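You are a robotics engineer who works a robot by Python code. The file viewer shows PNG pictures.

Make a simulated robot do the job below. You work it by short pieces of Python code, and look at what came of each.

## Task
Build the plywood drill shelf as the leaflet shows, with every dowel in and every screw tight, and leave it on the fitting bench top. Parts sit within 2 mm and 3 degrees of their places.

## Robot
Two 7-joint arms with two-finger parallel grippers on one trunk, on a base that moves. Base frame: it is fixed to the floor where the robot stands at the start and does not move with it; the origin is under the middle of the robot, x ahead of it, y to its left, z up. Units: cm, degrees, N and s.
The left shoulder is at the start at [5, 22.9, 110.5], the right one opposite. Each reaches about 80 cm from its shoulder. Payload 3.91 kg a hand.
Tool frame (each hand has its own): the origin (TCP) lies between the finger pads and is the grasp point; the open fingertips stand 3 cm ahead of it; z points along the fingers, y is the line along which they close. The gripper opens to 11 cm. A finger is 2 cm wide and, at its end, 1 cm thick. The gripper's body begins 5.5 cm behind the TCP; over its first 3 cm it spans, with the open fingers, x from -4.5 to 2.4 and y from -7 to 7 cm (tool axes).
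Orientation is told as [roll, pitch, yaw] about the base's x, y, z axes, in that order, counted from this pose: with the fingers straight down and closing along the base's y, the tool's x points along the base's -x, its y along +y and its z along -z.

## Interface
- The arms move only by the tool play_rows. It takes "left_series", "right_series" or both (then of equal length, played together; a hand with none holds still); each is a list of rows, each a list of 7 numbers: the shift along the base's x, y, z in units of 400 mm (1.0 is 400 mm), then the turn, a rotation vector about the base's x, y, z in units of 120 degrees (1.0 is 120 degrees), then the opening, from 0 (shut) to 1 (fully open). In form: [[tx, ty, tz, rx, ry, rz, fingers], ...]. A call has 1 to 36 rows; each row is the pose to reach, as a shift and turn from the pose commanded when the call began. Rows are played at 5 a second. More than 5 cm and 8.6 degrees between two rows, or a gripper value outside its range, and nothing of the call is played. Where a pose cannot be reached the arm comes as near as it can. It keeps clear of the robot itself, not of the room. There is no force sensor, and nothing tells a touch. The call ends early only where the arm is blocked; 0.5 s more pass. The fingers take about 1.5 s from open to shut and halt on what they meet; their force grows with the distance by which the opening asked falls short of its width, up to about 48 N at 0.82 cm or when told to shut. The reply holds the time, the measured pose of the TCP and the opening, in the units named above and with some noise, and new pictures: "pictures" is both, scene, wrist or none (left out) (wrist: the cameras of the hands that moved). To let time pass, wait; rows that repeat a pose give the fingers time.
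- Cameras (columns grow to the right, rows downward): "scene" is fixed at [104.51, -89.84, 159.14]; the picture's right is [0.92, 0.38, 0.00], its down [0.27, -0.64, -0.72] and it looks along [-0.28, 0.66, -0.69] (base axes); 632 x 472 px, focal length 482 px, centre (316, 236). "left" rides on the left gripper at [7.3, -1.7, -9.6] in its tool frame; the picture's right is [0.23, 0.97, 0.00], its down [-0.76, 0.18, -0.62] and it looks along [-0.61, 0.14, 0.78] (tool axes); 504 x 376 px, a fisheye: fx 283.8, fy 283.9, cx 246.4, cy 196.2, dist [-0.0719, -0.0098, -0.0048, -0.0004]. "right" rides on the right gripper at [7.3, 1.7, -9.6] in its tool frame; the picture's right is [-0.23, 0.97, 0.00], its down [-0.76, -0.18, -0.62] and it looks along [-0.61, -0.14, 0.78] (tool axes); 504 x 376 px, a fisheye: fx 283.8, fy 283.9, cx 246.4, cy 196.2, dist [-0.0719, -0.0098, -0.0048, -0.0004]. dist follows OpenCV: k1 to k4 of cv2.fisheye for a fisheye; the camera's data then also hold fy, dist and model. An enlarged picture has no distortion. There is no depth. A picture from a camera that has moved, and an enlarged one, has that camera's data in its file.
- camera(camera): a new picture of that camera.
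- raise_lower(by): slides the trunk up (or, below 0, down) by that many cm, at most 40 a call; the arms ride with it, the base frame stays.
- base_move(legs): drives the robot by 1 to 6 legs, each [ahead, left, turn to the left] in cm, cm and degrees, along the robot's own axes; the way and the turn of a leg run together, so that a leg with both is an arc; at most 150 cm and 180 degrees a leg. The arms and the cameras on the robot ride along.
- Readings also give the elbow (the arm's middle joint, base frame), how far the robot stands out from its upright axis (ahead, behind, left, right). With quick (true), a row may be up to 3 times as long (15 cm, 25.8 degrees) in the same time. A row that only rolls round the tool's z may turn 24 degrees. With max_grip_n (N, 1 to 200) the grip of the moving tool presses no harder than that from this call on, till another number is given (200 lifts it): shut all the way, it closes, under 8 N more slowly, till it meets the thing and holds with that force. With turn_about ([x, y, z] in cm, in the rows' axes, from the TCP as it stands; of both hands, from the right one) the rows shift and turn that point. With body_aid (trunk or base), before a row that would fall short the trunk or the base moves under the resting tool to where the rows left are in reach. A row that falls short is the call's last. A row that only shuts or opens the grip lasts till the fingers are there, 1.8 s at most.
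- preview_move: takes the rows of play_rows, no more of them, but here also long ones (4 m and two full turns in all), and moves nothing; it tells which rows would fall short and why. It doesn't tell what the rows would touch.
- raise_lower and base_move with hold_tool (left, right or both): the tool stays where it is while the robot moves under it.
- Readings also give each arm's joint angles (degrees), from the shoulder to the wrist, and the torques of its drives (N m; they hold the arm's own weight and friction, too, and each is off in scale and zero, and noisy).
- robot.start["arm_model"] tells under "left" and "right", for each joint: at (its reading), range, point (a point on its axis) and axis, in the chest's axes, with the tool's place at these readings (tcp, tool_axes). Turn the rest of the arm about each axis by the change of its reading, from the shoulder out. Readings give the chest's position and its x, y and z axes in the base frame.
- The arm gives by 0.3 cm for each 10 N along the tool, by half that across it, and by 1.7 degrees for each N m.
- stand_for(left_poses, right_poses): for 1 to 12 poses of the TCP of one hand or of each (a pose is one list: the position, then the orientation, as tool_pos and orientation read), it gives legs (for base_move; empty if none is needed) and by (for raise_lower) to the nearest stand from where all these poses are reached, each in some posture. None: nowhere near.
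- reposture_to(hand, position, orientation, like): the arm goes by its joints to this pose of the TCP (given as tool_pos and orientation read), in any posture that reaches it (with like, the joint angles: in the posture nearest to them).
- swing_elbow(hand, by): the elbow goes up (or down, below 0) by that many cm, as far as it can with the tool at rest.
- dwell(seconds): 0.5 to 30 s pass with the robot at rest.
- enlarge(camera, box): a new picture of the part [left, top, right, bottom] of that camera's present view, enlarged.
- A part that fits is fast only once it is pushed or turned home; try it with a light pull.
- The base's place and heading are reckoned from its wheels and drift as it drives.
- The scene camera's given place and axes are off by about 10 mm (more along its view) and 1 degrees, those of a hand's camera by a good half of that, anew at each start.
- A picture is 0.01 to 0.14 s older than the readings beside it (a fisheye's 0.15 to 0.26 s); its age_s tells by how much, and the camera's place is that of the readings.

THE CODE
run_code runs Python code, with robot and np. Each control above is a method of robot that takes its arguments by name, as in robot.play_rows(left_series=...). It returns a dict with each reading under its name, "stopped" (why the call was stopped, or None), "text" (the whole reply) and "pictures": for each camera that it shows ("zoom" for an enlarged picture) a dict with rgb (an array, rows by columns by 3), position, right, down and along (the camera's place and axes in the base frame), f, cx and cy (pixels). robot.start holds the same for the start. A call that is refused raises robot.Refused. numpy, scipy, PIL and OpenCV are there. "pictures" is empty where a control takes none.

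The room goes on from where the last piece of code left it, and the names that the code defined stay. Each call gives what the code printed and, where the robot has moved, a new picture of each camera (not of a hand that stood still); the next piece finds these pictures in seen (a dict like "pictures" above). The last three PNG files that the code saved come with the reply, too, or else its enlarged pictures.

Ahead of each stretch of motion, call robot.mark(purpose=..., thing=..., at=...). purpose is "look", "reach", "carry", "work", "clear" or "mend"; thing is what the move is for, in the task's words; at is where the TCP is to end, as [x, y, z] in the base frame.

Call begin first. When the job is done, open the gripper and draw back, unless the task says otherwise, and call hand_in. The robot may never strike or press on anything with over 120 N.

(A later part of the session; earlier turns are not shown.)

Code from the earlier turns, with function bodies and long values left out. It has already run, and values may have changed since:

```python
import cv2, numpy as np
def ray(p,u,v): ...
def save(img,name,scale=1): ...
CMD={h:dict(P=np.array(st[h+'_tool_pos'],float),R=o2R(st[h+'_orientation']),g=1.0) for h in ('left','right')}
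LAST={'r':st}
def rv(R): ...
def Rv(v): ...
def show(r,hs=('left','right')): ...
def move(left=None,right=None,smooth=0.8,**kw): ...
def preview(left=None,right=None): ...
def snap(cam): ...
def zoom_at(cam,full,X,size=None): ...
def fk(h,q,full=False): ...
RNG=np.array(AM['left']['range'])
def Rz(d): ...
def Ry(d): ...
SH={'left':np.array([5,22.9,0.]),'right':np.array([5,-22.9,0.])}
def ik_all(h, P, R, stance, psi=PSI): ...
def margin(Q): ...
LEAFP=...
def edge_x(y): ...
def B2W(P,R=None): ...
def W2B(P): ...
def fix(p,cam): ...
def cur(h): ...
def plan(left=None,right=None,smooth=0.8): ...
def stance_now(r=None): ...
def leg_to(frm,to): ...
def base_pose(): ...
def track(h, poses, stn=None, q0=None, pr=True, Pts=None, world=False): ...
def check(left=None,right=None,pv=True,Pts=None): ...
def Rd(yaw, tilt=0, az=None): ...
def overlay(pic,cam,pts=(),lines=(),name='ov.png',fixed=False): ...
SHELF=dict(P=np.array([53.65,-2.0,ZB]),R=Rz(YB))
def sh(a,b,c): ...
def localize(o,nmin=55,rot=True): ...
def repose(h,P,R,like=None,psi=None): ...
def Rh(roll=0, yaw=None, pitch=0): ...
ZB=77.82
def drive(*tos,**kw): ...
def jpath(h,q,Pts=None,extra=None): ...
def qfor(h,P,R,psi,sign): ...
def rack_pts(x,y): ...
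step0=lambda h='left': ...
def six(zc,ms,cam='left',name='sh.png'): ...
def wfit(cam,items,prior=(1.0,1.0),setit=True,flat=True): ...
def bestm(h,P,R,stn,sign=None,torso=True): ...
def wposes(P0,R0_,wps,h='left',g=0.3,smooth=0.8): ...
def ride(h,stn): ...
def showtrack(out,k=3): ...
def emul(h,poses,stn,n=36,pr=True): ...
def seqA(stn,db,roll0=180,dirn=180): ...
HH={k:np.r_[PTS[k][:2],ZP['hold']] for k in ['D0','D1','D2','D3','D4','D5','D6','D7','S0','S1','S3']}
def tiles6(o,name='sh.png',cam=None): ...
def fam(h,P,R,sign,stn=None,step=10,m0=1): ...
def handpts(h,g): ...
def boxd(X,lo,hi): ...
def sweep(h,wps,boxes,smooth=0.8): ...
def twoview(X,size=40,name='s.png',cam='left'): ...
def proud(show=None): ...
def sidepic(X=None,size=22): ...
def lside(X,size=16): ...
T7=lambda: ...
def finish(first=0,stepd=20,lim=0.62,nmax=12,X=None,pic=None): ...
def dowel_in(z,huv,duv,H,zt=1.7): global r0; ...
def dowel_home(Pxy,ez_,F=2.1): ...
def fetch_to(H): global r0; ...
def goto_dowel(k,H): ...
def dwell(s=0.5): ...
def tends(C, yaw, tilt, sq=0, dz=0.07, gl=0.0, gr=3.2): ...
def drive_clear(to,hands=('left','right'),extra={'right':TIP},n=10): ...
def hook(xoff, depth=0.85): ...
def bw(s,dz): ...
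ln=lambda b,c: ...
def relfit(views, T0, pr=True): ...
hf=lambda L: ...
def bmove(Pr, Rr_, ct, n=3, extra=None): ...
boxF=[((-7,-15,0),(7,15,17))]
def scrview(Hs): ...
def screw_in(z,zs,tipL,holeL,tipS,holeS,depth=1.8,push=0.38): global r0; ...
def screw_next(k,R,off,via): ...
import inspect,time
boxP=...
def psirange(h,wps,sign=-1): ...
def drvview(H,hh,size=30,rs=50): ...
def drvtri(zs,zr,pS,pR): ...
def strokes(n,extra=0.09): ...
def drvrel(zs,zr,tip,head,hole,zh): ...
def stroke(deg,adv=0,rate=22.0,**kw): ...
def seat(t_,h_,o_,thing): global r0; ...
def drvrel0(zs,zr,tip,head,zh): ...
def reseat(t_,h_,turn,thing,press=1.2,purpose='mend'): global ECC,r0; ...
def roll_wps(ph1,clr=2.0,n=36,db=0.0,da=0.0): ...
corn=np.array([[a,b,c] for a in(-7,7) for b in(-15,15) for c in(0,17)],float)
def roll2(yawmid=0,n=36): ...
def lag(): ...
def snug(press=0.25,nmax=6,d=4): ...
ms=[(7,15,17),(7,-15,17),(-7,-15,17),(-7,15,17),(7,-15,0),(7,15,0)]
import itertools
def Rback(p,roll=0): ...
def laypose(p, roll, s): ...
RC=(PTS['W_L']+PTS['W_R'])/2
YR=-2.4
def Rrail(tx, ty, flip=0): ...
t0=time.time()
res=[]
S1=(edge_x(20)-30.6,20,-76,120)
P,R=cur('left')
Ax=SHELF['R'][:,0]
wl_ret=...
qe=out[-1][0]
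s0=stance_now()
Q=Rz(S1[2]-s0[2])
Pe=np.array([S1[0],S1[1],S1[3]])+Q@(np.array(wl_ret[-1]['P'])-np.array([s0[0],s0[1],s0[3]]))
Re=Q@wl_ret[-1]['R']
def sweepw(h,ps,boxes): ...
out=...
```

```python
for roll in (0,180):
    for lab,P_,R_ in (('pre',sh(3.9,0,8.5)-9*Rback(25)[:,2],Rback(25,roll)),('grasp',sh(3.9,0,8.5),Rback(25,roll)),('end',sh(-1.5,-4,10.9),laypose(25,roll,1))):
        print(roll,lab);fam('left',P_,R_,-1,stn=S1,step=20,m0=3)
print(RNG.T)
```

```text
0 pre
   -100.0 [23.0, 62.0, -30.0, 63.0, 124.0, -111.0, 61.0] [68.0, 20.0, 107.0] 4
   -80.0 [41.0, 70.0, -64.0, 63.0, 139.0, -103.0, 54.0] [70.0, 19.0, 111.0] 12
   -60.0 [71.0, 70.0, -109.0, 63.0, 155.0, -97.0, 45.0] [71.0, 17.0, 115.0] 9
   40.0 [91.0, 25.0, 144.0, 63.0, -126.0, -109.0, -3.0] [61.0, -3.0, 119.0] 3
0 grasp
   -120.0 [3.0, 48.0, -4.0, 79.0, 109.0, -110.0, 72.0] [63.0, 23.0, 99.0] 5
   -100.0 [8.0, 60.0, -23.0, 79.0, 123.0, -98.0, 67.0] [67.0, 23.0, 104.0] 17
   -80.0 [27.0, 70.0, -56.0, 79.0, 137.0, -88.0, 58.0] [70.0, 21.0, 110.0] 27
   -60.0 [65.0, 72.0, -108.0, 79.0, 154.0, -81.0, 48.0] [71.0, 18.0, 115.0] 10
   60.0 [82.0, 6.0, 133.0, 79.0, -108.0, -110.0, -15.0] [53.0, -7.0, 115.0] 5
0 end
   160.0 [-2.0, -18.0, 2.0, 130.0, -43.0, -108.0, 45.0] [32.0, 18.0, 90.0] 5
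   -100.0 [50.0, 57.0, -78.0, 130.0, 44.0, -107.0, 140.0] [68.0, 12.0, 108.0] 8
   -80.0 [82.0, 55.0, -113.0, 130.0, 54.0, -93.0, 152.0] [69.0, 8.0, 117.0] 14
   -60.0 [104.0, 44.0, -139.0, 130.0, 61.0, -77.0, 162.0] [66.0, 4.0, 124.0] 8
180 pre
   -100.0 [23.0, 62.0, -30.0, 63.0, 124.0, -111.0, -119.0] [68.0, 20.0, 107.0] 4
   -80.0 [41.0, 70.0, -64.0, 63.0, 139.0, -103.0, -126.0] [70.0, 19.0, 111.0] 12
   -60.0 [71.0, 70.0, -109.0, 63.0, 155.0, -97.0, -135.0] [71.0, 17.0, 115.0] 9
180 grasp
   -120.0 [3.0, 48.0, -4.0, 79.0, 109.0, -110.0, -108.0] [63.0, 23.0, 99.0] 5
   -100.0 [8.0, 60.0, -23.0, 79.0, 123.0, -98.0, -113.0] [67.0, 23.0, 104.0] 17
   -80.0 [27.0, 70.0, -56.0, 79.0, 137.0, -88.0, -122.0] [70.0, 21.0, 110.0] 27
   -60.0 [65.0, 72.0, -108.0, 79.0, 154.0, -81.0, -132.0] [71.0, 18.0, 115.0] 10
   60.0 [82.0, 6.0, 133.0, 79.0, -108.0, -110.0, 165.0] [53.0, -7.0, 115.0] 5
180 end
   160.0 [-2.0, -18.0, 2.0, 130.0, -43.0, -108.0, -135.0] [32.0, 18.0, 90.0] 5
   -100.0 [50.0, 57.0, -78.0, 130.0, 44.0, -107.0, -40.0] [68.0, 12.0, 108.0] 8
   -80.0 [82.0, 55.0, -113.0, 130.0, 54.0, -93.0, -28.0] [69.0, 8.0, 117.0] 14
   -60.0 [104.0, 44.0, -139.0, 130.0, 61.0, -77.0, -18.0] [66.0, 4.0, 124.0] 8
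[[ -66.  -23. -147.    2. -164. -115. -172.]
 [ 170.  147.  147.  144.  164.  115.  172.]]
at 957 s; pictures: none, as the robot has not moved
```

```python
Rb_=Rback(25,180);G=sh(4.6,0,9.0);PG=G-9*Rb_[:,2]
for rl in (-60,60):
    wl_ret=[dict(P=P+[0,0,0.3],g=0.36,n=3),dict(P=P-8.5*Ax+[0,0,1.0],R=Rh(0,-8,-3),v=3),dict(P=[40,-2,98],R=Rh(rl/2,-22,22)),dict(P=[47,6,107],R=Rh(rl,-30,45))]
    sweep('left',wl_ret,boxP);out=track('left',plan(left=wl_ret)['left'],Pts=LEAFP);qe=out[-1][0]
    Pe=np.array([S1[0],S1[1],S1[3]])+Q@(np.array(wl_ret[-1]['P'])-np.array([s0[0],s0[1],s0[3]]));Re=Q@wl_ret[-1]['R'];print(Pe,Re[:,0].round(2))
    wl=[dict(P=[50,-12,105],R=Rh(rl*1.8,-130,55)),dict(P=[66,-6,103],R=Rh(np.sign(rl)*160,-165,42)),dict(P=PG+[1,0,3],R=Rb_),dict(P=PG+Rb_[:,2]),dict(P=G)]
    ps=wposes(Pe,Re,wl,g=0.36);sweepw('left',ps,boxP);out=track('left',ps,stn=S1,q0=qe,Pts=LEAFP,world=True);showtrack(out,3)
```

```text
sweep [-0.5, 0.1, 0.7, 1.1, 1.1, 1.1, 1.3, 2.3, 2.5, 2.6, 2.7, 2.9, 3.2, 3.6, 3.8, 4.7, 6.1, 7.3]
left n 18 min margin 7.7 min clear 25.1 max jump 10 end q [32.0, 14.0, -45.0, 136.0, 12.0, -107.0, -82.0] E [34.1 33.7 98.9] psi -148.0
[ 30.91 -17.74 103.09] [ 0.83 -0.44  0.35]
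sweep [11.1, 8.4, 6.2, 5.4, 5.7, 5.7, 5.4, 5.2, 4.9, 5.2, 5.3, 4.5, 3.4, 3.3, 2.7, 1.2, 1.2, 0.7]
left n 18 min margin 1.3 min clear 20.6 max jump 14 end q [9.0, 60.0, -23.0, 79.0, 123.0, -99.0, -114.0] E [ 67.3  23.  104.5] psi -100.0
[33.0, -17.0, 103.0] [30.0, 16.0, -39.0, 138.0, 16.0, -108.0, -84.0] [51.0, 7.0, 95.0] -150.0 24.9 6
[44.0, -14.0, 104.0] [23.0, 28.0, -6.0, 137.0, 54.0, -110.0, -86.0] [57.0, 12.0, 95.0] -152.0 21.0 13
[54.0, -10.0, 104.0] [16.0, 40.0, 14.0, 122.0, 82.0, -111.0, -89.0] [62.0, 17.0, 98.0] -148.0 21.1 8
[64.0, -7.0, 103.0] [10.0, 54.0, 19.0, 98.0, 102.0, -111.0, -94.0] [66.0, 22.0, 103.0] -136.0 23.6 9
[67.0, -4.0, 97.0] [13.0, 62.0, -3.0, 76.0, 117.0, -113.0, -107.0] [68.0, 22.0, 106.0] -116.0 25.1 10
[63.0, -3.0, 89.0] [16.0, 61.0, -24.0, 69.0, 123.0, -108.0, -116.0] [68.0, 21.0, 106.0] -102.0 25.9 5
[58.0, -3.0, 87.0] [9.0, 60.0, -23.0, 79.0, 123.0, -99.0, -114.0] [67.0, 23.0, 104.0] -100.0 24.9 3
sweep [-0.5, 0.1, 0.8, 1.1, 1.1, 1.1, 1.5, 2.2, 2.2, 2.2, 2.3, 2.7, 3.4, 4.1, 4.4, 4.7, 5.4, 6.4, 7.5]
left n 19 min margin 7.6 min clear 25.1 max jump 11 end q [71.0, 33.0, -81.0, 136.0, 34.0, -91.0, -164.0] E [ 43.9  41.1 115.4] psi -104.0
[ 30.91 -17.74 103.09] [-0.9  -0.27  0.35]
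sweep [13.7, 11.6, 9.7, 8.3, 7.8, 6.6, 5.7, 5.4, 5.5, 5.6, 5.8, 5.8, 5.7, 5.5, 5.4, 5.2, 5.1, 5.0, 5.0, 5.1, 5.5, 6.0, 6.5, 6.1, 5.0, 4.0, 3.6, 3.1, 3.2, 2.7, 1.2, 1.2, 0.7]
left n 33 min margin -29.6 min clear 20.5 max jump 190 end q [76.0, 70.0, -123.0, 79.0, 159.0, -80.0, -136.0] E [ 71.   16.5 116.1] psi -54.0
[32.0, -17.0, 103.0] [73.0, 36.0, -82.0, 137.0, 35.0, -88.0, -167.0] [63.0, 0.0, 112.0] -102.0 25.4 3
[37.0, -16.0, 104.0] [115.0, 49.0, -123.0, 141.0, 42.0, -52.0, -174.0] [67.0, 7.0, 128.0] -70.0 23.2 21
[42.0, -14.0, 104.0] [149.0, 39.0, -164.0, 140.0, 30.0, -17.0, -175.0] [63.0, 12.0, 140.0] -42.0 21.5 11
[47.0, -13.0, 105.0] [145.0, 70.0, -152.0, 134.0, -89.0, 35.0, -93.0] [70.0, 20.0, 128.0] -72.0 20.6 63
[52.0, -11.0, 105.0] [139.0, 85.0, -141.0, 128.0, -76.0, 51.0, -134.0] [71.0, 25.0, 122.0] -86.0 20.6 13
[56.0, -10.0, 104.0] [150.0, 96.0, -150.0, 120.0, -66.0, 60.0, -171.0] [71.0, 28.0, 117.0] -94.0 21.3 12
[60.0, -8.0, 104.0] [135.0, 96.0, -137.0, 110.0, 126.0, -67.0, -27.0] [70.0, 28.0, 118.0] -92.0 22.6 12
[64.0, -7.0, 103.0] [133.0, 93.0, -138.0, 98.0, 135.0, -77.0, -58.0] [71.0, 27.0, 119.0] -88.0 24.6 10
[66.0, -5.0, 101.0] [127.0, 86.0, -143.0, 86.0, 146.0, -84.0, -90.0] [71.0, 25.0, 121.0] -76.0 25.3 12
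[67.0, -4.0, 96.0] [102.0, 75.0, -138.0, 71.0, 160.0, -93.0, -124.0] [71.0, 19.0, 121.0] -58.0 25.8 11
[63.0, -3.0, 89.0] [82.0, 69.0, -127.0, 69.0, 161.0, -91.0, -138.0] [71.0, 16.0, 117.0] -52.0 25.9 5
[58.0, -3.0, 87.0] [76.0, 70.0, -123.0, 79.0, 159.0, -80.0, -136.0] [71.0, 16.0, 116.0] -54.0 24.9 3
at 957 s; pictures: none, as the robot has not moved
```

```python
def mkobst():
    pts=[sh(a,b,c) for a in np.linspace(-7,7,5) for b in np.linspace(-15,15,11) for c in (0,6,12,17)]
    return np.concatenate([LEAFP,np.array(pts)])
OBST=mkobst()
for end in (dict(P=[47,4,108],R=Rh(-45,-40,50)),dict(P=[50,6,110],R=Rh(-60,-40,55))):
    wl_ret=[dict(P=P+[0,0,0.3],g=0.36,n=3),dict(P=P-8.5*Ax+[0,0,1.0],R=Rh(0,-8,-3),v=3),dict(P=[40,-2,98],R=Rh(-10,-28,25)),end]
    sweep('left',wl_ret,boxP);out=track('left',plan(left=wl_ret)['left'],Pts=LEAFP)
    Pe=np.array([S1[0],S1[1],S1[3]])+Q@(np.array(end['P'])-np.array([s0[0],s0[1],s0[3]]));Re=Q@end['R'];print(Pe)
    fam('left',Pe,Re,-1,stn=S1,step=20,m0=3)
    for psi in (-100,-80):
        Q_,E_,ps_=ik_all('left',Pe,Re,S1,np.array([float(psi)]));k=[a for a in Q_ if a[5]<0 and margin(a)>0]
        if not k: continue
        wl=[dict(P=[50,-13,106],R=Rh(-108,-130,55)),dict(P=[65,-6,104],R=Rh(-160,-165,45)),dict(P=PG+[1,0,3],R=Rb_),dict(P=PG+Rb_[:,2])]
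        ps=wposes(Pe,Re,wl,g=0.36);out=track('left',ps,stn=S1,q0=k[0],Pts=OBST,world=True);print([(o[1].round().astype(int).tolist(),int(o[2])) for o in out[::3]])
```

```text
sweep [-0.5, 0.1, 0.7, 1.1, 1.1, 1.1, 1.2, 2.1, 2.3, 2.3, 2.4, 2.9, 3.3, 3.7, 4.5, 5.8, 7.2, 8.5]
left n 18 min margin 9.5 min clear 25.1 max jump 11 end q [42.0, 17.0, -48.0, 132.0, 29.0, -106.0, -96.0] E [ 38.2  34.3 102.5] psi -140.0
[ 29.09 -18.56 104.09]
   -140.0 [42.0, 17.0, -48.0, 132.0, 29.0, -106.0, -96.0] [53.0, 2.0, 99.0] 9
   -120.0 [58.0, 27.0, -62.0, 132.0, 39.0, -95.0, -81.0] [59.0, -0.0, 106.0] 12
   -100.0 [78.0, 33.0, -81.0, 132.0, 47.0, -82.0, -67.0] [62.0, -1.0, 115.0] 12
   -80.0 [99.0, 32.0, -102.0, 132.0, 51.0, -68.0, -55.0] [62.0, -2.0, 124.0] 12
   -60.0 [118.0, 26.0, -120.0, 132.0, 53.0, -54.0, -42.0] [58.0, -1.0, 133.0] 12
   -40.0 [134.0, 15.0, -134.0, 132.0, 49.0, -39.0, -26.0] [52.0, 0.0, 140.0] 12
left n 18 min margin 6.3 min clear 1.6 max jump 30 end q [27.0, 66.0, -41.0, 64.0, 130.0, -107.0, -121.0] E [ 69.3  19.9 108.4] psi -92.0
[([63, 0, 115], -100), ([69, 10, 116], -100), ([72, 21, 119], -94), ([71, 26, 120], -90), ([71, 26, 119], -86), ([70, 21, 111], -92)]
left n 18 min margin 6.3 min clear 1.6 max jump 30 end q [27.0, 66.0, -41.0, 64.0, 130.0, -107.0, -121.0] E [ 69.3  19.9 108.4] psi -92.0
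[([63, 0, 124], -80), ([70, 11, 122], -86), ([72, 21, 121], -90), ([71, 26, 120], -90), ([71, 26, 119], -86), ([70, 21, 111], -92)]
sweep [-0.5, 0.1, 0.7, 1.1, 1.1, 1.1, 1.2, 2.2, 2.3, 2.3, 2.4, 2.9, 3.2, 3.4, 4.0, 5.1, 6.4, 7.8, 9.2, 10.5]
left n 20 min margin 4.3 min clear 25.1 max jump 10 end q [46.0, 17.0, -40.0, 126.0, 37.0, -110.0, -87.0] E [ 39.7  34.  104.1] psi -142.0
[ 32.15 -20.47 106.09]
   -140.0 [47.0, 18.0, -41.0, 126.0, 39.0, -109.0, -85.0] [54.0, 0.0, 101.0] 6
   -120.0 [62.0, 29.0, -57.0, 126.0, 50.0, -97.0, -72.0] [60.0, -0.0, 108.0] 18
   -100.0 [81.0, 36.0, -77.0, 126.0, 59.0, -82.0, -61.0] [63.0, -0.0, 116.0] 18
   -80.0 [103.0, 37.0, -100.0, 126.0, 65.0, -66.0, -52.0] [63.0, 0.0, 125.0] 18
   -60.0 [123.0, 31.0, -121.0, 126.0, 69.0, -49.0, -44.0] [60.0, 1.0, 134.0] 18
   -40.0 [138.0, 20.0, -137.0, 126.0, 70.0, -32.0, -34.0] [54.0, 3.0, 141.0] 10
left n 16 min margin 7.8 min clear 1.6 max jump 34 end q [74.0, 70.0, -114.0, 64.0, 156.0, -96.0, -136.0] E [ 71.   16.3 115.9] psi -58.0
[([65, 2, 116], -100), ([71, 15, 117], -98), ([71, 25, 120], -92), ([71, 27, 120], -88), ([72, 21, 119], -72), ([71, 16, 116], -58)]
left n 16 min margin 7.8 min clear 1.6 max jump 30 end q [74.0, 70.0, -114.0, 64.0, 156.0, -96.0, -136.0] E [ 71.   16.3 115.9] psi -58.0
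[([65, 2, 125], -82), ([71, 16, 122], -88), ([71, 25, 120], -90), ([71, 27, 120], -88), ([72, 21, 119], -72), ([71, 16, 116], -58)]
at 957 s; pictures: none, as the robot has not moved
```

```python
Pr,Rr=cur('right');c=np.array([s0[0],s0[1],0]);TR=c+Rz(s0[2])@np.array([42,-24,0])+[0,0,120]
wr=[dict(P=Pr+[0,0,4.4],v=1.3),dict(P=[55,-3,117]),dict(P=TR,R=Rd(-50))];check(right=wr,Pts=OBST)
robot.mark(purpose='clear',thing='red screwdriver',at=W2B(TR).tolist())
move(right=wr,smooth=0.5)
wl_ret=[dict(P=P+[-0.15,-0.15,0.35],g=0.36,n=3),dict(P=P-8.5*Ax+[0,0,1.0],R=Rh(0,-8,-3),v=3),dict(P=[40,-2,98],R=Rh(-10,-28,25))]
robot.mark(purpose='clear',thing='shelf',at=W2B([40,-2,98]).tolist())
move(left=wl_ret,smooth=0.5)
end=dict(P=np.array([50,6,110.]),R=Rh(-60,-40,55));q=qfor('left',end['P'],end['R'],-100,-1);print(q.round());jpath('left',q,OBST)
```

```text
right n 15 min margin 7.5 min clear 8.4 max jump 7 end q [105.0, 53.0, -81.0, 106.0, -75.0, 107.0, -85.0] E [ 22.6 -41.2 129.5] psi 96.0
every row is in reach
right [36.66, -24.58, 120.36] [0.1, 0.3, -56.5] w 2.68 err [-0.14 -0.08  0.36] [ 0.31  0.08 -0.2 ] q [108.3, 53.6, -84.9, 106.2, -73.3, 105.5, -85.1]
left [34.98, -4.08, 98.06] [20.5, 63.1, 168.5] w 3.94 err [-0.18 -0.11  0.06] [-0.01  0.1   0.09] q [35.7, 15.1, -90.3, 125.2, -27.2, -92.2, -96.6]
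[ 81.  36. -77. 126.  58. -82. -61.]
[([40, -2, 98], 4.2), ([42, -1, 98], 2.6), ([44, -1, 98], 1.2), ([45, 0, 99], 1.1), ([47, 1, 99], 2.3), ([48, 2, 100], 3.0), ([49, 3, 102], 4.2), ([50, 4, 104], 5.9), ([50, 4, 105], 7.7), ([50, 5, 108], 9.7), ([50, 6, 110], 12.1)]
at 964 s; pictures: scene, right, left
```

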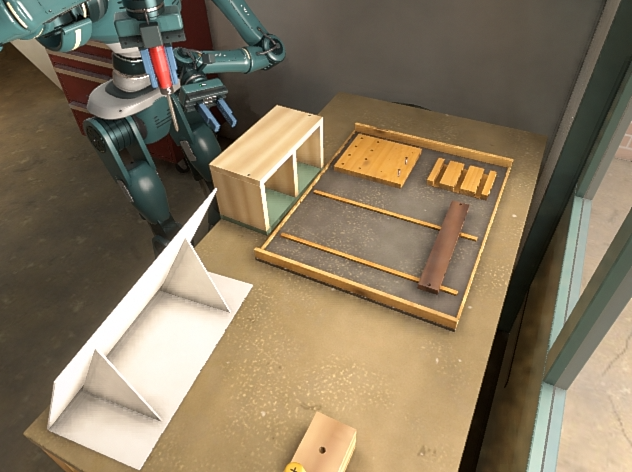

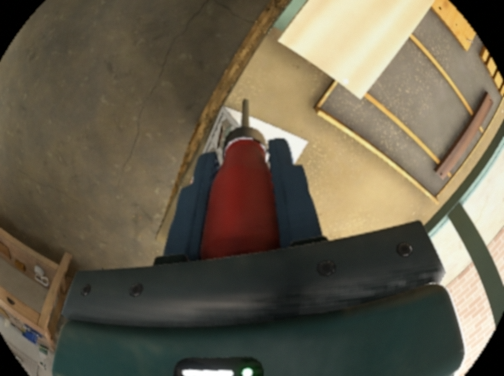

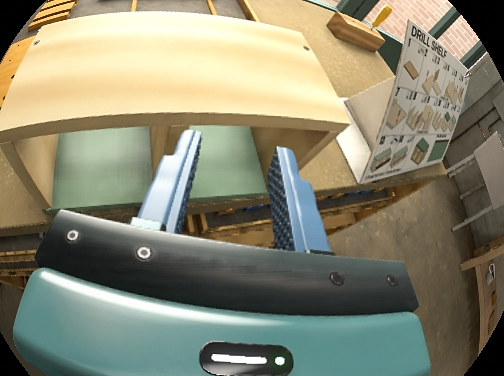

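```python
def jposes(h,q,q0=None,stn=None,n=14):
    q0=np.array(LAST['r'][h+'_joint angles'] if q0 is None else q0,float);C=stn or stance_now();Rb=Rz(C[2]);c=np.array([C[0],C[1],C[3]]);out=[];Es=[]
    for s in np.linspace(0,1,n+1):
        P_,R_,pts,_=fk(h,q0+(np.array(q)-q0)*s,True);out.append((Rb@P_+c,Rb@R_,CMD[h]['g']));Es.append(Rb@pts[3]+c)
    return out,np.array(Es)
for Pe_,Re_ in (([46,4,116],Rh(-60,-45,50)),([43,2,114],Rh(-60,-50,50)),([48,5,120],Rh(-60,-40,45))):
    for psi in (-100,-90):
        try: q=qfor('left',np.array(Pe_,float),Re_,psi,-1)
        except Exception as e: print('none');continue
        ps,Es=jposes('left',q);print(Pe_,psi,q.round(),round(float(margin(q))));sweepw('left',ps,boxF)
        Q_,E_,_=ik_all('left',PG+[1.5,0,8],Rback(32,180),(S1[0],S1[1],S1[2],123.9),np.array([-80.]));k=[a for a in Q_ if a[5]<0 and margin(a)>0]
        ps,Es=jposes('left',k[0],q,(S1[0],S1[1],S1[2],123.9));print('  ->',k[0].round(),round(float(margin(k[0]))),[p_[0].round().astype(int).tolist() for p_ in ps[::3]]);sweepw('left',ps,boxF)
```

```text
[46, 4, 116] -100 [ 86.  32. -72. 132.  63. -86. -58.] 12
sweep [3.8, 2.7, 1.8, 1.8, 2.5, 3.4, 4.5, 5.7, 7.1, 8.5, 10.1, 11.7, 13.4, 15.1, 16.9]
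  -> [  52.   76.  -71.   68.  138. -102. -122.] 13 [[29, -18, 116], [38, -19, 109], [47, -16, 103], [54, -12, 99], [62, -7, 98]]
sweep [22.8, 18.9, 15.1, 11.5, 8.5, 6.3, 4.8, 3.5, 2.3, 1.4, 0.8, 0.5, 0.5, 2.6, 5.2]
[46, 4, 116] -90 [ 97.  35. -82. 132.  66. -77. -54.] 12
sweep [3.8, 2.7, 1.9, 1.8, 2.5, 3.5, 4.5, 5.7, 7.0, 8.5, 10.0, 11.7, 13.4, 15.1, 16.9]
  -> [  52.   76.  -71.   68.  138. -102. -122.] 13 [[29, -18, 116], [38, -20, 110], [47, -17, 104], [55, -13, 100], [62, -7, 98]]
sweep [22.8, 19.3, 15.8, 12.6, 9.6, 7.4, 5.7, 4.3, 3.1, 2.0, 1.2, 0.8, 0.7, 2.8, 5.2]
[43, 2, 114] -100 [ 84.  29. -74. 134.  59. -85. -57.] 10
sweep [3.8, 3.0, 2.4, 2.3, 2.7, 3.5, 4.5, 5.5, 6.7, 7.9, 9.3, 10.7, 12.2, 13.8, 15.4]
  -> [  52.   76.  -71.   68.  138. -102. -122.] 13 [[25, -16, 114], [35, -18, 107], [45, -16, 101], [53, -12, 98], [62, -7, 98]]
sweep [23.4, 19.3, 15.2, 11.3, 7.8, 5.0, 3.3, 2.1, 0.9, 0.2, -0.2, -0.3, -0.0, 2.3, 5.2]
[43, 2, 114] -90 [ 95.  30. -84. 134.  62. -77. -52.] 10
sweep [3.8, 3.0, 2.4, 2.4, 2.8, 3.6, 4.6, 5.6, 6.8, 8.0, 9.3, 10.7, 12.2, 13.7, 15.4]
  -> [  52.   76.  -71.   68.  138. -102. -122.] 13 [[25, -16, 114], [35, -19, 108], [45, -17, 103], [53, -13, 99], [62, -7, 98]]
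sweep [23.4, 19.7, 15.9, 12.3, 8.9, 6.0, 4.3, 3.0, 1.9, 0.9, 0.3, 0.1, 0.2, 2.5, 5.2]
[48, 5, 120] -100 [ 90.  34. -69. 131.  63. -87. -56.] 13
sweep [3.8, 2.5, 1.7, 2.4, 3.4, 4.6, 6.0, 7.5, 9.2, 11.0, 12.8, 14.8, 16.8, 18.8, 20.9]
  -> [  52.   76.  -71.   68.  138. -102. -122.] 13 [[30, -19, 120], [39, -20, 112], [48, -17, 105], [55, -13, 101], [63, -7, 99]]
sweep [25.3, 21.4, 17.6, 14.2, 11.2, 8.8, 6.9, 5.3, 3.9, 2.7, 1.8, 1.3, 1.1, 2.9, 5.2]
[48, 5, 120] -90 [100.  37. -79. 131.  66. -79. -52.] 13
sweep [3.8, 2.5, 1.7, 2.3, 3.3, 4.5, 5.9, 7.4, 9.1, 10.9, 12.8, 14.7, 16.8, 18.8, 20.9]
  -> [  52.   76.  -71.   68.  138. -102. -122.] 13 [[30, -19, 120], [40, -21, 113], [48, -18, 106], [55, -13, 101], [63, -8, 99]]
sweep [25.3, 21.8, 18.4, 15.2, 12.3, 9.9, 7.8, 6.1, 4.7, 3.4, 2.3, 1.6, 1.4, 3.1, 5.2]
at 964 s; pictures: none, as the robot has not moved
```

```python
wl=[dict(P=[42,0,105],R=Rh(-25,-35,36)),dict(P=[48,5,112],R=Rh(-55,-40,52))]
sweep('left',wl,boxF);check(left=wl,Pts=OBST)
robot.mark(purpose='reach',thing='shelf (from behind, to lay it on its front)',at=W2B(G).tolist())
move(left=wl,smooth=0.6);E=B2W(LAST['r']['left_elbow']);print(E)
if E[2]<117:
    r=robot.swing_elbow(hand='left',by=float(120-E[2]));LAST['r']=r;show(r,['left']);print(B2W(r['left_elbow']))
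S1=(edge_x(20)-30.8,20,-76,stance_now()[3]);drive_clear(S1);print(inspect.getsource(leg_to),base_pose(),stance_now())
```

```text
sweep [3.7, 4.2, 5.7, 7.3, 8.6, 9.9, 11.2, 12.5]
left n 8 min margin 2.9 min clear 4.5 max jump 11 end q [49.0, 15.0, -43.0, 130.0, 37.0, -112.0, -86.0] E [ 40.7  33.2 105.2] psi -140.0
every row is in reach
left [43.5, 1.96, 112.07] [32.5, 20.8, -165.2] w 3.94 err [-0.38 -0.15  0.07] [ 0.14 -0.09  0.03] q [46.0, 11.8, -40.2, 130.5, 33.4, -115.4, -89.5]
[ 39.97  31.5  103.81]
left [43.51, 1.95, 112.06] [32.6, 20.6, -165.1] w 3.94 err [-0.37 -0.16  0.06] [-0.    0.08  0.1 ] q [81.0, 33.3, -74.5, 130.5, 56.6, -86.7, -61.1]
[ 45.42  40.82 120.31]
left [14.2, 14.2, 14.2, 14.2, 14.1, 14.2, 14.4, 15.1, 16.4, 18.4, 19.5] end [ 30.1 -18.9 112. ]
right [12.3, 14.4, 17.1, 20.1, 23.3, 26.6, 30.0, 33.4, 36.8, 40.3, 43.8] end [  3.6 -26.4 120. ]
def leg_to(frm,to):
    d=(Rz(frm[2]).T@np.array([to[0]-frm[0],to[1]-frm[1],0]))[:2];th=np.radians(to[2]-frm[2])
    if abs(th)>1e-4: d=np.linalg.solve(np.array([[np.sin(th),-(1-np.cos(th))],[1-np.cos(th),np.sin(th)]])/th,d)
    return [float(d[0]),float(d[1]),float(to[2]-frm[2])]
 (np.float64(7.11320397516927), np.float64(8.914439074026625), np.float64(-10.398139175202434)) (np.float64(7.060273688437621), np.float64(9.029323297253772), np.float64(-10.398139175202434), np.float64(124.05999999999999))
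at 967 s; pictures: scene, left
```

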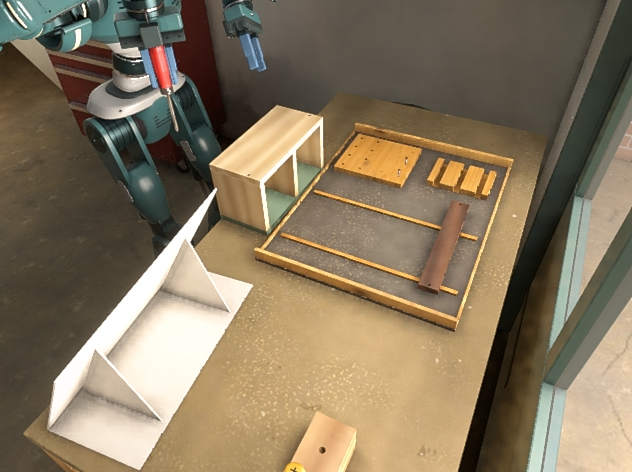

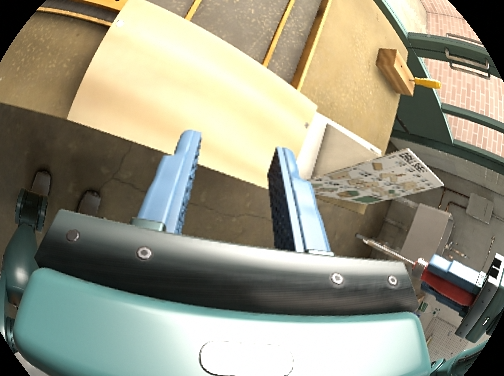

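```python
r=drive(S1[:3]);print(r['stopped'])
S=snap('scene');Sf=fix(S,'scene');zc=[zoom_at('scene',Sf,sh(*m),36) for m in ms];six(zc,ms,'scene')
F=snap('left');save(overlay(F,'left',[sh(*m) for m in ms],name=None),'g.png',2)
```

```text
legs [[-0.5, 15.6, -65.6]]
None base [14.63, 20.39, -84.2] chest [14.67, 20.53, 124.02] t 970.5 out [47.2, 29.5, 44.8, 53.0]
left [21.97, -19.71, 112.0] [32.4, 20.7, 127.2] w 3.94 err [0. 0. 0.] [0. 0. 0.] q [80.8, 33.4, -74.4, 130.4, 56.6, -86.7, -61.3]
right [-5.22, -23.45, 120.29] [0.1, 0.2, -124.0] w 2.68 err [0. 0. 0.] [0. 0. 0.] q [108.4, 53.5, -84.9, 106.1, -73.2, 105.7, -84.9]
now [ 16.9  20.1 -76.2 124. ]
None
at 970 s; pictures: scene, right, left, sh.png, g.png
```

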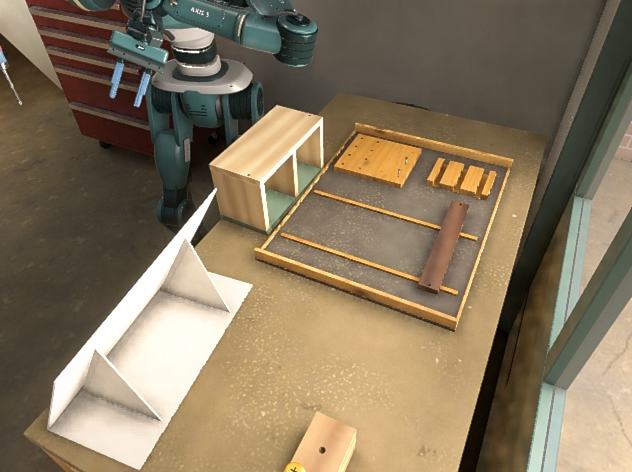

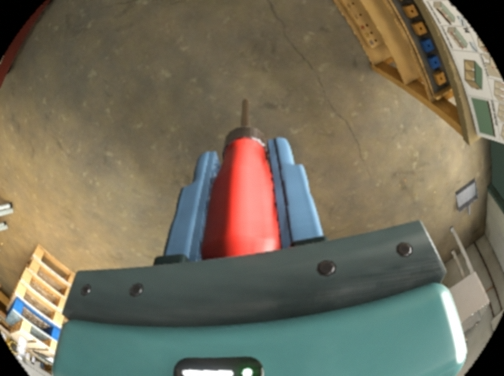

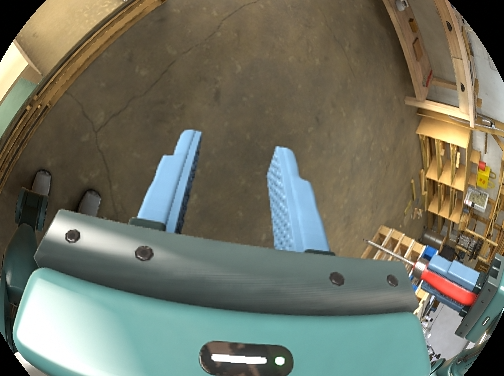

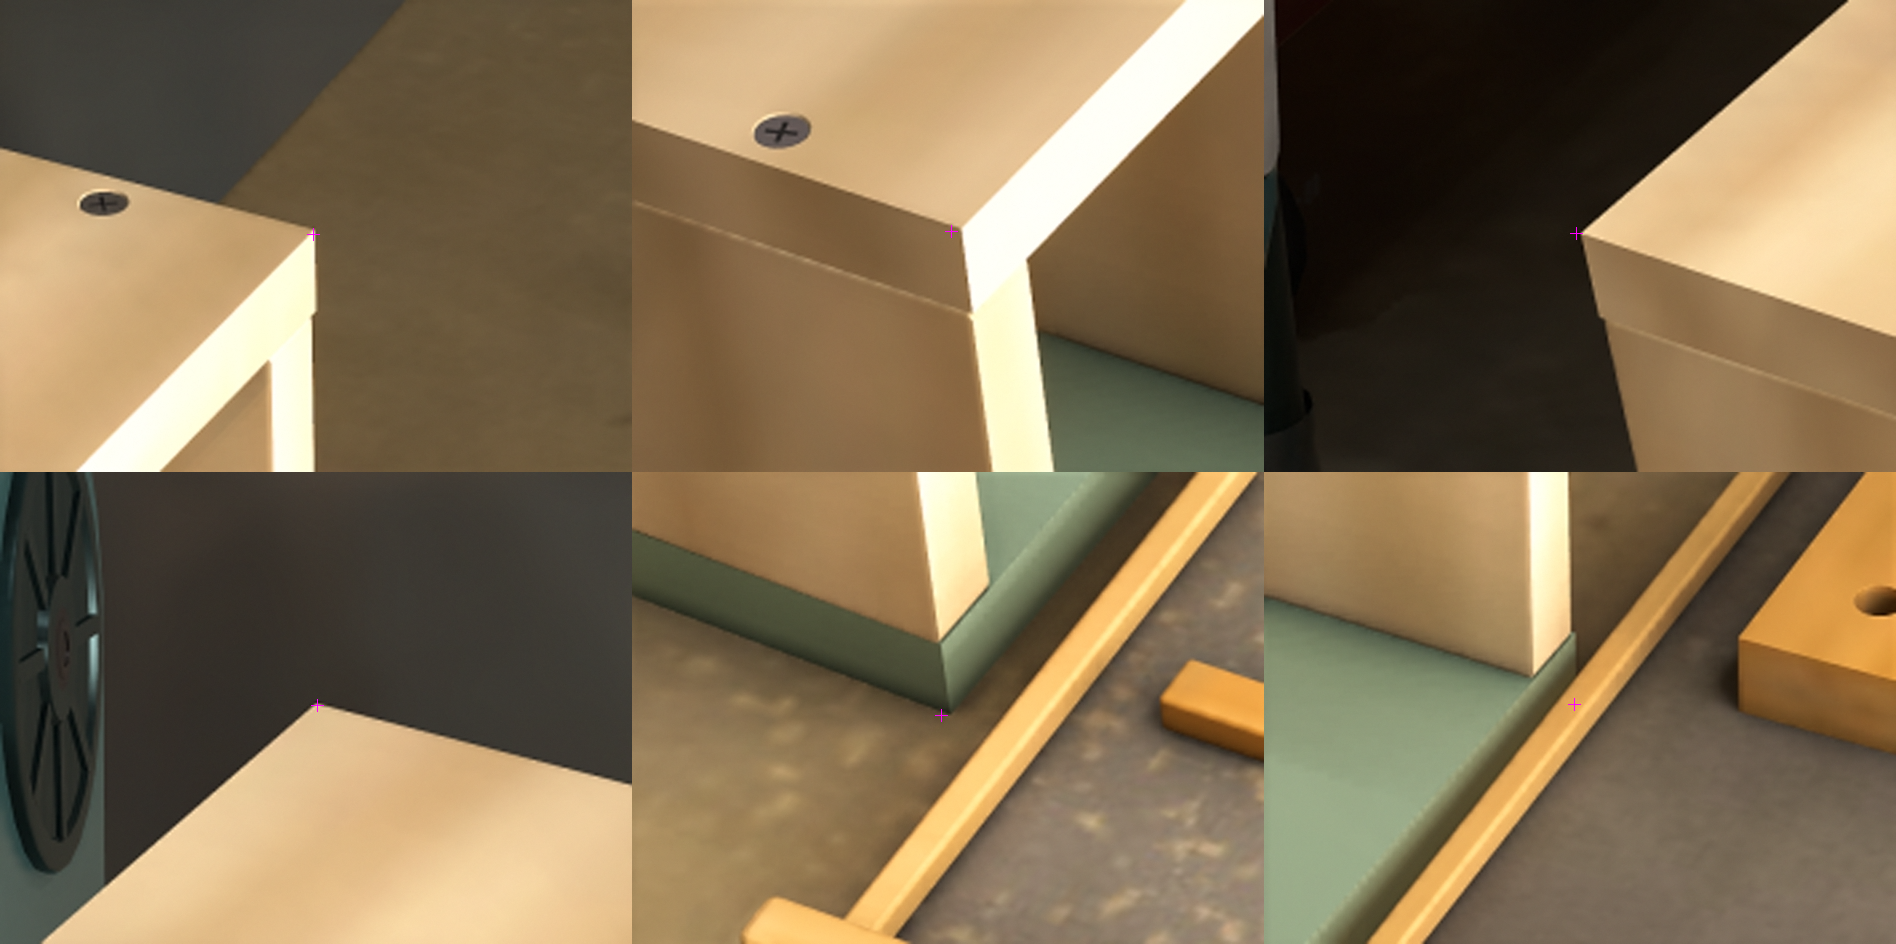

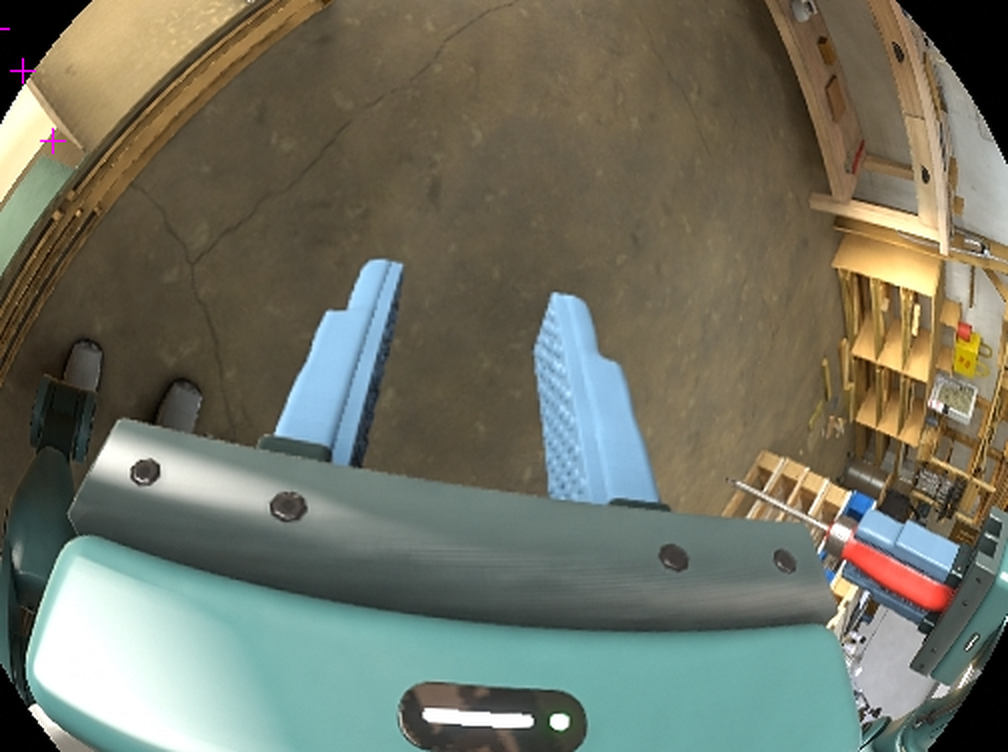

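```python
px=[(316,229),(961-632,227),(1581-1264,233),(316,704-472),(949-632,713-472)]
Pn,Rn=wfit('scene',[(z_,p_,m_) for z_,p_,m_ in zip(zc,px,ms)])
SHELF['P']=np.r_[Pn[:2],ZB];YS=float(rv(Rn)[2]);SHELF['R']=Rz(YS);OBST=mkobst()
Rb_=Rback(25,180);G=sh(4.6,0,9.0);PG=G-9*Rb_[:,2]
for Pi,p in (([71,-5,104],40),([72,-5,108],45),([72,-5,100],35)):
    try:
        q=qfor('left',np.array(Pi,float),Rback(p,180),-85,-1);ps,Es=jposes('left',q);print(Pi,q.round(),round(float(margin(q))),[p_[0].round().astype(int).tolist() for p_ in ps[::3]],Es[:,2].min().round());sweepw('left',ps,boxF)
        ps=wposes(Pi,Rback(p,180),[dict(P=PG+[1.5,0,2.5],R=Rb_),dict(P=PG+Rb_[:,2]),dict(P=G)],g=0.36);out=track('left',ps,q0=q,Pts=OBST,world=True)
    except Exception as e: print(Pi,e)
```

```text
fit d [ 0.11 -0.04  0.08 -0.07 -0.05  0.25] rms mm 0.1 sd [0.04 0.08 0.05 0.06 0.08 0.05]
pose [53.76 -2.1  77.9 ] [-0.07 -0.05 -5.69]
[71, -5, 104] [  70.   77.  -79.   66.  133. -106. -118.] 9 [[30, -19, 112], [41, -20, 106], [50, -17, 103], [58, -13, 101], [66, -8, 102]] 120.0
sweep [19.1, 15.2, 11.7, 8.7, 6.6, 5.7, 4.8, 4.0, 3.3, 3.2, 3.3, 4.2, 6.0, 8.3, 10.9]
left n 7 min margin 10.3 min clear 0.1 max jump 7 end q [46.0, 67.0, -86.0, 71.0, 147.0, -84.0, -133.0] E [ 69.8  17.8 114.5] psi -66.0
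[72, -5, 108] [  92.   79.  -98.   69.  132. -106. -115.] 9 [[30, -19, 112], [41, -20, 107], [52, -18, 105], [60, -13, 105], [68, -9, 106]] 120.0
sweep [19.1, 15.3, 11.9, 9.3, 8.0, 7.6, 7.3, 6.8, 6.5, 6.6, 7.2, 8.6, 10.3, 12.2, 14.4]
left n 8 min margin 9.7 min clear 0.2 max jump 7 end q [57.0, 67.0, -104.0, 71.0, 154.0, -82.0, -137.0] E [ 70.1  16.3 116.1] psi -58.0
[72, -5, 100] [  59.   71.  -71.   55.  132. -110. -125.] 5 [[30, -19, 112], [40, -20, 106], [50, -18, 101], [58, -14, 99], [67, -9, 99]] 117.0
sweep [19.1, 15.2, 11.5, 8.2, 5.7, 4.2, 3.0, 2.0, 0.8, 0.3, 0.2, 1.8, 3.8, 6.5, 9.4]
left n 6 min margin 6.8 min clear 0.2 max jump 7 end q [40.0, 67.0, -77.0, 71.0, 144.0, -86.0, -131.0] E [ 69.6  18.4 113.7] psi -70.0
at 970 s; pictures: none, as the robot has not moved
```

```python
Pi=np.array([72,-5,108.]);Ri=Rback(45,180);q=qfor('left',Pi,Ri,-85,-1);jpath('left',q,LEAFP)
repose('left',Pi,Ri,like=q);dwell()
F=snap('left');Ff=fix(F,'left');save(overlay(F,'left',[sh(*m) for m in ms]+[HH[k] for k in HH],name=None),'g.png',2)
```

```text
[([30, -19, 112], 29.4), ([35, -20, 109], 24.3), ([41, -20, 107], 19.5), ([46, -19, 106], 16.1), ([50, -18, 105], 14.0), ([55, -16, 105], 13.3), ([59, -14, 105], 12.6), ([62, -12, 105], 14.3), ([66, -10, 106], 17.7), ([69, -8, 107], 22.3), ([72, -5, 108], 27.7)]
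left [65.78, -11.93, 107.96] [0.1, -45.3, 166.4] w 3.94 err [ 0.09  0.08 -0.04] [0.   0.31 0.18] q [82.5, 79.5, -86.2, 68.9, 130.5, -107.7, -114.6]
t 972.9
at 973 s; pictures: scene, left, g.png
```

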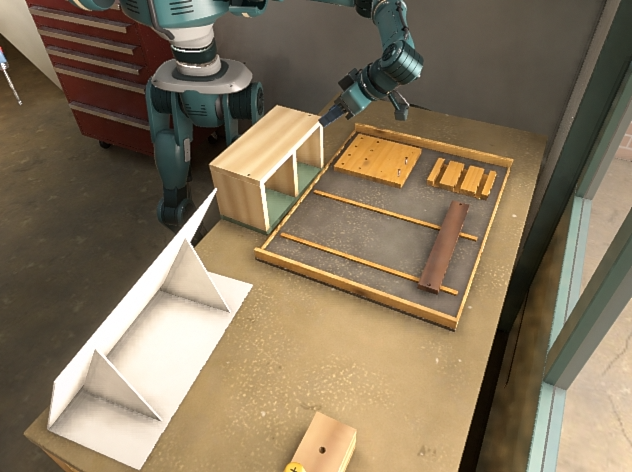

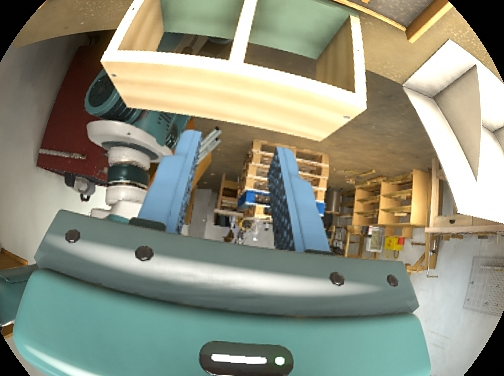

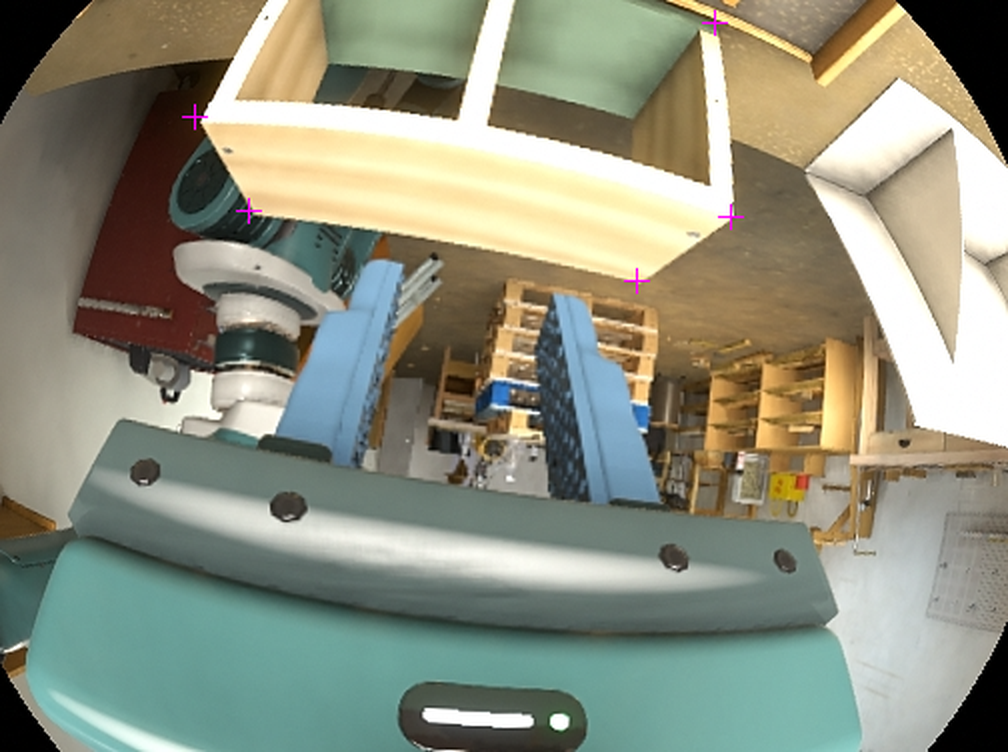

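```python
m2=[(7,15,17),(7,-15,17),(-7,-15,17),(7,14.25,8.5),(7,-14.25,8.5),(7,-15,1.5)]
zl=[zoom_at('left',Ff,sh(*m),40) for m in m2];six(zl,m2,'left')
```

```text
at 973 s; pictures: sh.png
```

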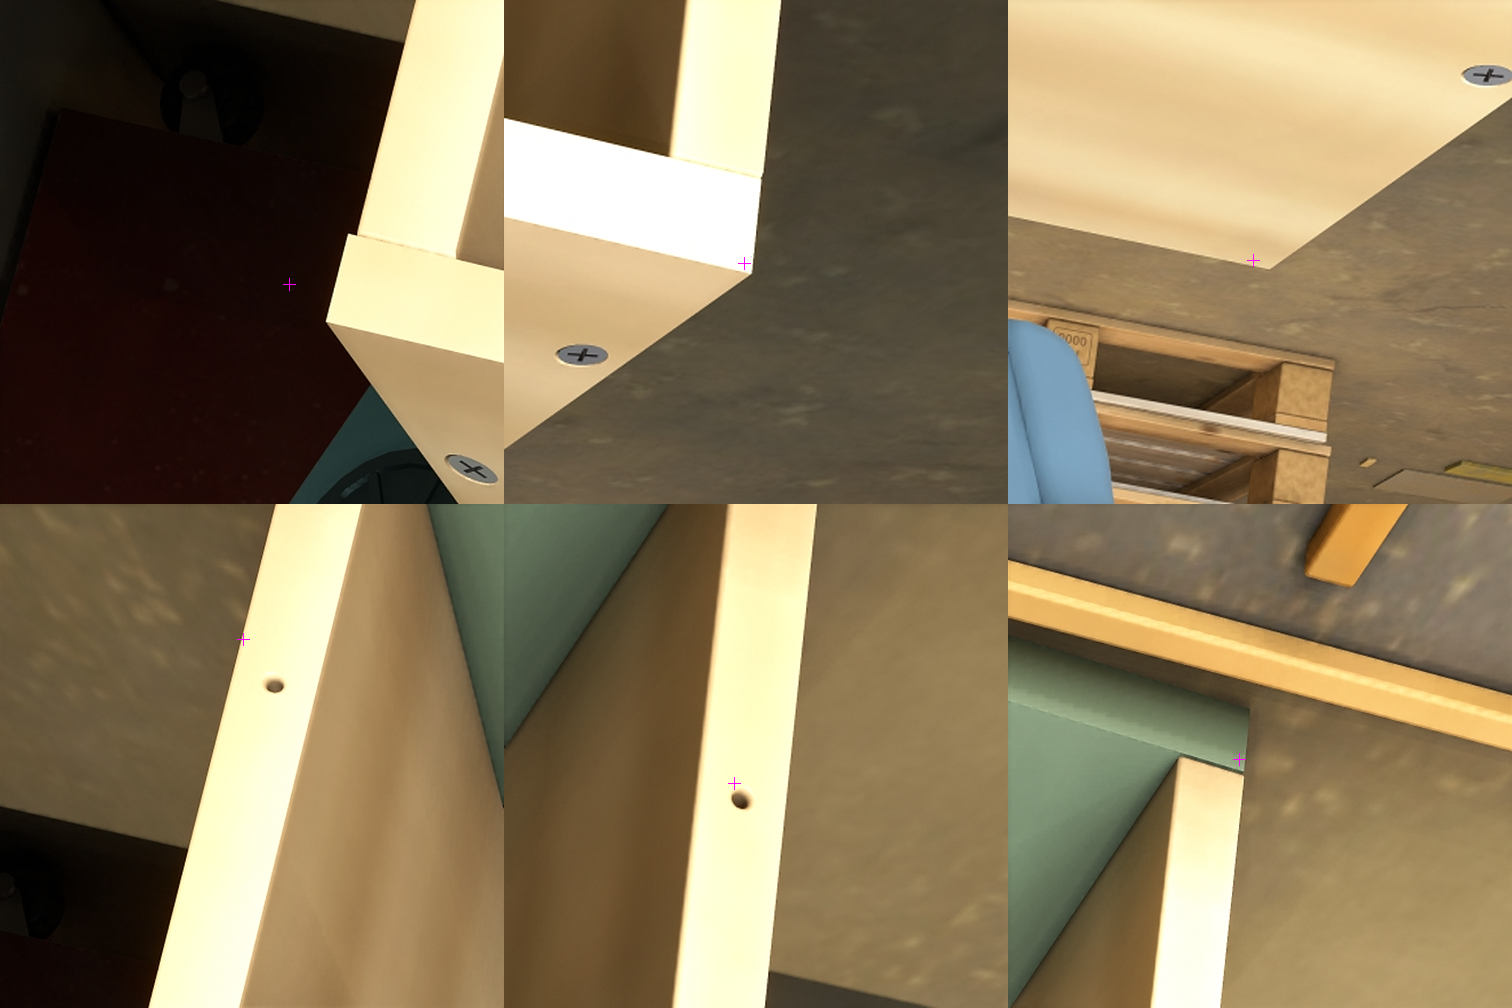

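```python
px=[(326,321),(751-504,274),(1270-1008,269),(275,686-504),(740-504,800-504),(1244-1008,774-504)]
its=[(zl[i],px[i],m2[i]) for i in (0,1,2,5)]+[(zl[0],(348,234),(7,15,15.5)),(zl[1],(762-504,178),(7,-15,15.5)),(zl[5],(1250-1008,709-504),(7,-15,0))]
Pn,Rn=wfit('left',its)
def onplane(pic,uv,P_,R_,ax,val):
    o,d=ray(pic,*uv);o=R_.T@(o-P_);d=R_.T@d;return o+d*(val-o[ax])/d[ax]
for i in (3,4): print('pilot',onplane(fix(zl[i],'left'),px[i],Pn,Rn,0,7))
print('side corner',onplane(fix(zl[0],'left'),(358,235),Pn,Rn,0,7),onplane(fix(zl[0],'left'),(456,259),Pn,Rn,0,7))
print('left edge at pilot',onplane(fix(zl[3],'left'),(234,172),Pn,Rn,0,7),onplane(fix(zl[3],'left'),(316,192),Pn,Rn,0,7))
oo=[dict(n=72,X=Pn+Rn@np.array(m,float),W=sh(*m)) for m in [(7,15,8),(7,-15,8)]];localize(oo);print(np.round(stance_now(),2))
```

```text
fit d [-0.44 -0.31  0.07  0.01  0.07  0.97] rms mm 0.11 sd [0.02 0.01 0.01 0.07 0.07 0.11]
pose [53.32 -2.41 77.89] [ 0.    0.07 -4.72]
pilot [ 7.   14.15  8.56]
pilot [  7.   -14.24   8.55]
side corner [ 7.   14.87 15.49] [ 7.   13.42 15.5 ]
left edge at pilot [ 7.   14.86  8.58] [ 7.   13.44  8.54]
stand [4.36 0.99 7.05] dth -0.97 res 0.0
[ 17.76  21.03 -77.15 124.19]
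at 973 s; pictures: none, as the robot has not moved
```

```python
Rb_=Rback(25,180);G=sh(4.6,0,9.0);PG=G-9*Rb_[:,2]
wl=[dict(P=PG+[2,0,4],R=Rback(28,180)),dict(P=PG+1.0*Rb_[:,2],R=Rb_,v=2.5)]
sweep('left',wl,boxP);check(left=wl,Pts=OBST)
# lay-down: the shelf's centre goes from C0 to C1 while it turns about its long axis
C0=sh(0,0,8.5);YL=-3.6;C1=np.array([52.0,-5.5,ZB+7])
def lay_wps(G,Rg,n=24,end_clr=2.0):
    out=[];rel=G-C0;cr=np.array([sh(*k)-C0 for k in corn]);lows=[]
    for s in np.linspace(0,1,n+1):
        Q=Rz((YL-YS)*s)@Rv(SHELF['R'][:,1]*(-90*s));low=(cr@Q.T)[:,2].min();ss=s*s*(3-2*s)
        clr=end_clr+1.0*np.sin(np.pi*s);C=np.r_[C0[:2]+(C1-C0)[:2]*ss,ZB-low+clr]
        out.append(dict(P=C+Q@rel,R=Q@Rg,v=3.0,w=5.0));lows.append(C+cr@Q.T)
    return out,np.array(lows)
wlay,X=lay_wps(G,Rb_);print(X.min((0,1)),X.max((0,1)));print(X[-1].round(1))
qg=qfor('left',G,Rb_,-75,-1)
ps=wposes(G,Rb_,wlay,g=0.1);out=track('left',ps,q0=qg,Pts=LEAFP,world=True);showtrack(out,3);emul('left',ps,stance_now())
```

```text
sweep [13.1, 9.9, 6.9, 4.9, 3.7, 2.6, 2.1]
left n 7 min margin 8.7 min clear 1.6 max jump 7 end q [55.0, 67.0, -92.0, 57.0, 150.0, -97.0, -136.0] E [ 70.7  16.2 115.9] psi -64.0
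every row is in reach
[ 40.48 -21.03  79.82] [ 65.06  13.55 102.82]
[[ 59.5 -21.   79.8]
 [ 42.6 -19.9  79.8]
 [ 61.4   8.9  79.8]
 [ 44.5  10.   79.8]
 [ 59.5 -21.   93.8]
 [ 42.6 -19.9  93.8]
 [ 61.4   8.9  93.8]
 [ 44.5  10.   93.8]]
left n 20 min margin 5.2 min clear 21.4 max jump 6 end q [41.0, 53.0, -70.0, 128.0, 40.0, -110.0, -40.0] E [ 67.4  13.2 109.6] psi -106.0
[58.0, -3.0, 88.0] [32.0, 68.0, -65.0, 74.0, 140.0, -86.0, -126.0] [70.0, 20.0, 113.0] -76.0 24.7 3
[58.0, -3.0, 92.0] [38.0, 78.0, -67.0, 92.0, 132.0, -75.0, -114.0] [72.0, 22.0, 118.0] -76.0 23.4 5
[57.0, -3.0, 94.0] [31.0, 81.0, -53.0, 106.0, 115.0, -72.0, -97.0] [72.0, 24.0, 119.0] -82.0 22.3 6
[56.0, -4.0, 95.0] [31.0, 80.0, -48.0, 116.0, 97.0, -74.0, -79.0] [72.0, 24.0, 119.0] -88.0 21.6 6
[55.0, -5.0, 95.0] [36.0, 75.0, -52.0, 124.0, 78.0, -82.0, -62.0] [71.0, 21.0, 117.0] -94.0 21.4 6
[53.0, -5.0, 94.0] [40.0, 66.0, -59.0, 129.0, 60.0, -95.0, -50.0] [70.0, 18.0, 114.0] -100.0 21.6 6
[52.0, -5.0, 92.0] [40.0, 55.0, -67.0, 128.0, 42.0, -108.0, -42.0] [68.0, 14.0, 110.0] -106.0 21.9 6
[52.0, -5.0, 91.0] [41.0, 53.0, -70.0, 128.0, 40.0, -110.0, -40.0] [67.0, 13.0, 110.0] -106.0 21.9 3
(np.float64(17.7572304152393), np.float64(21.02812527526416), np.float64(-77.1466302301726), np.float64(124.19)) every row is in reach
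at 973 s; pictures: scene
```

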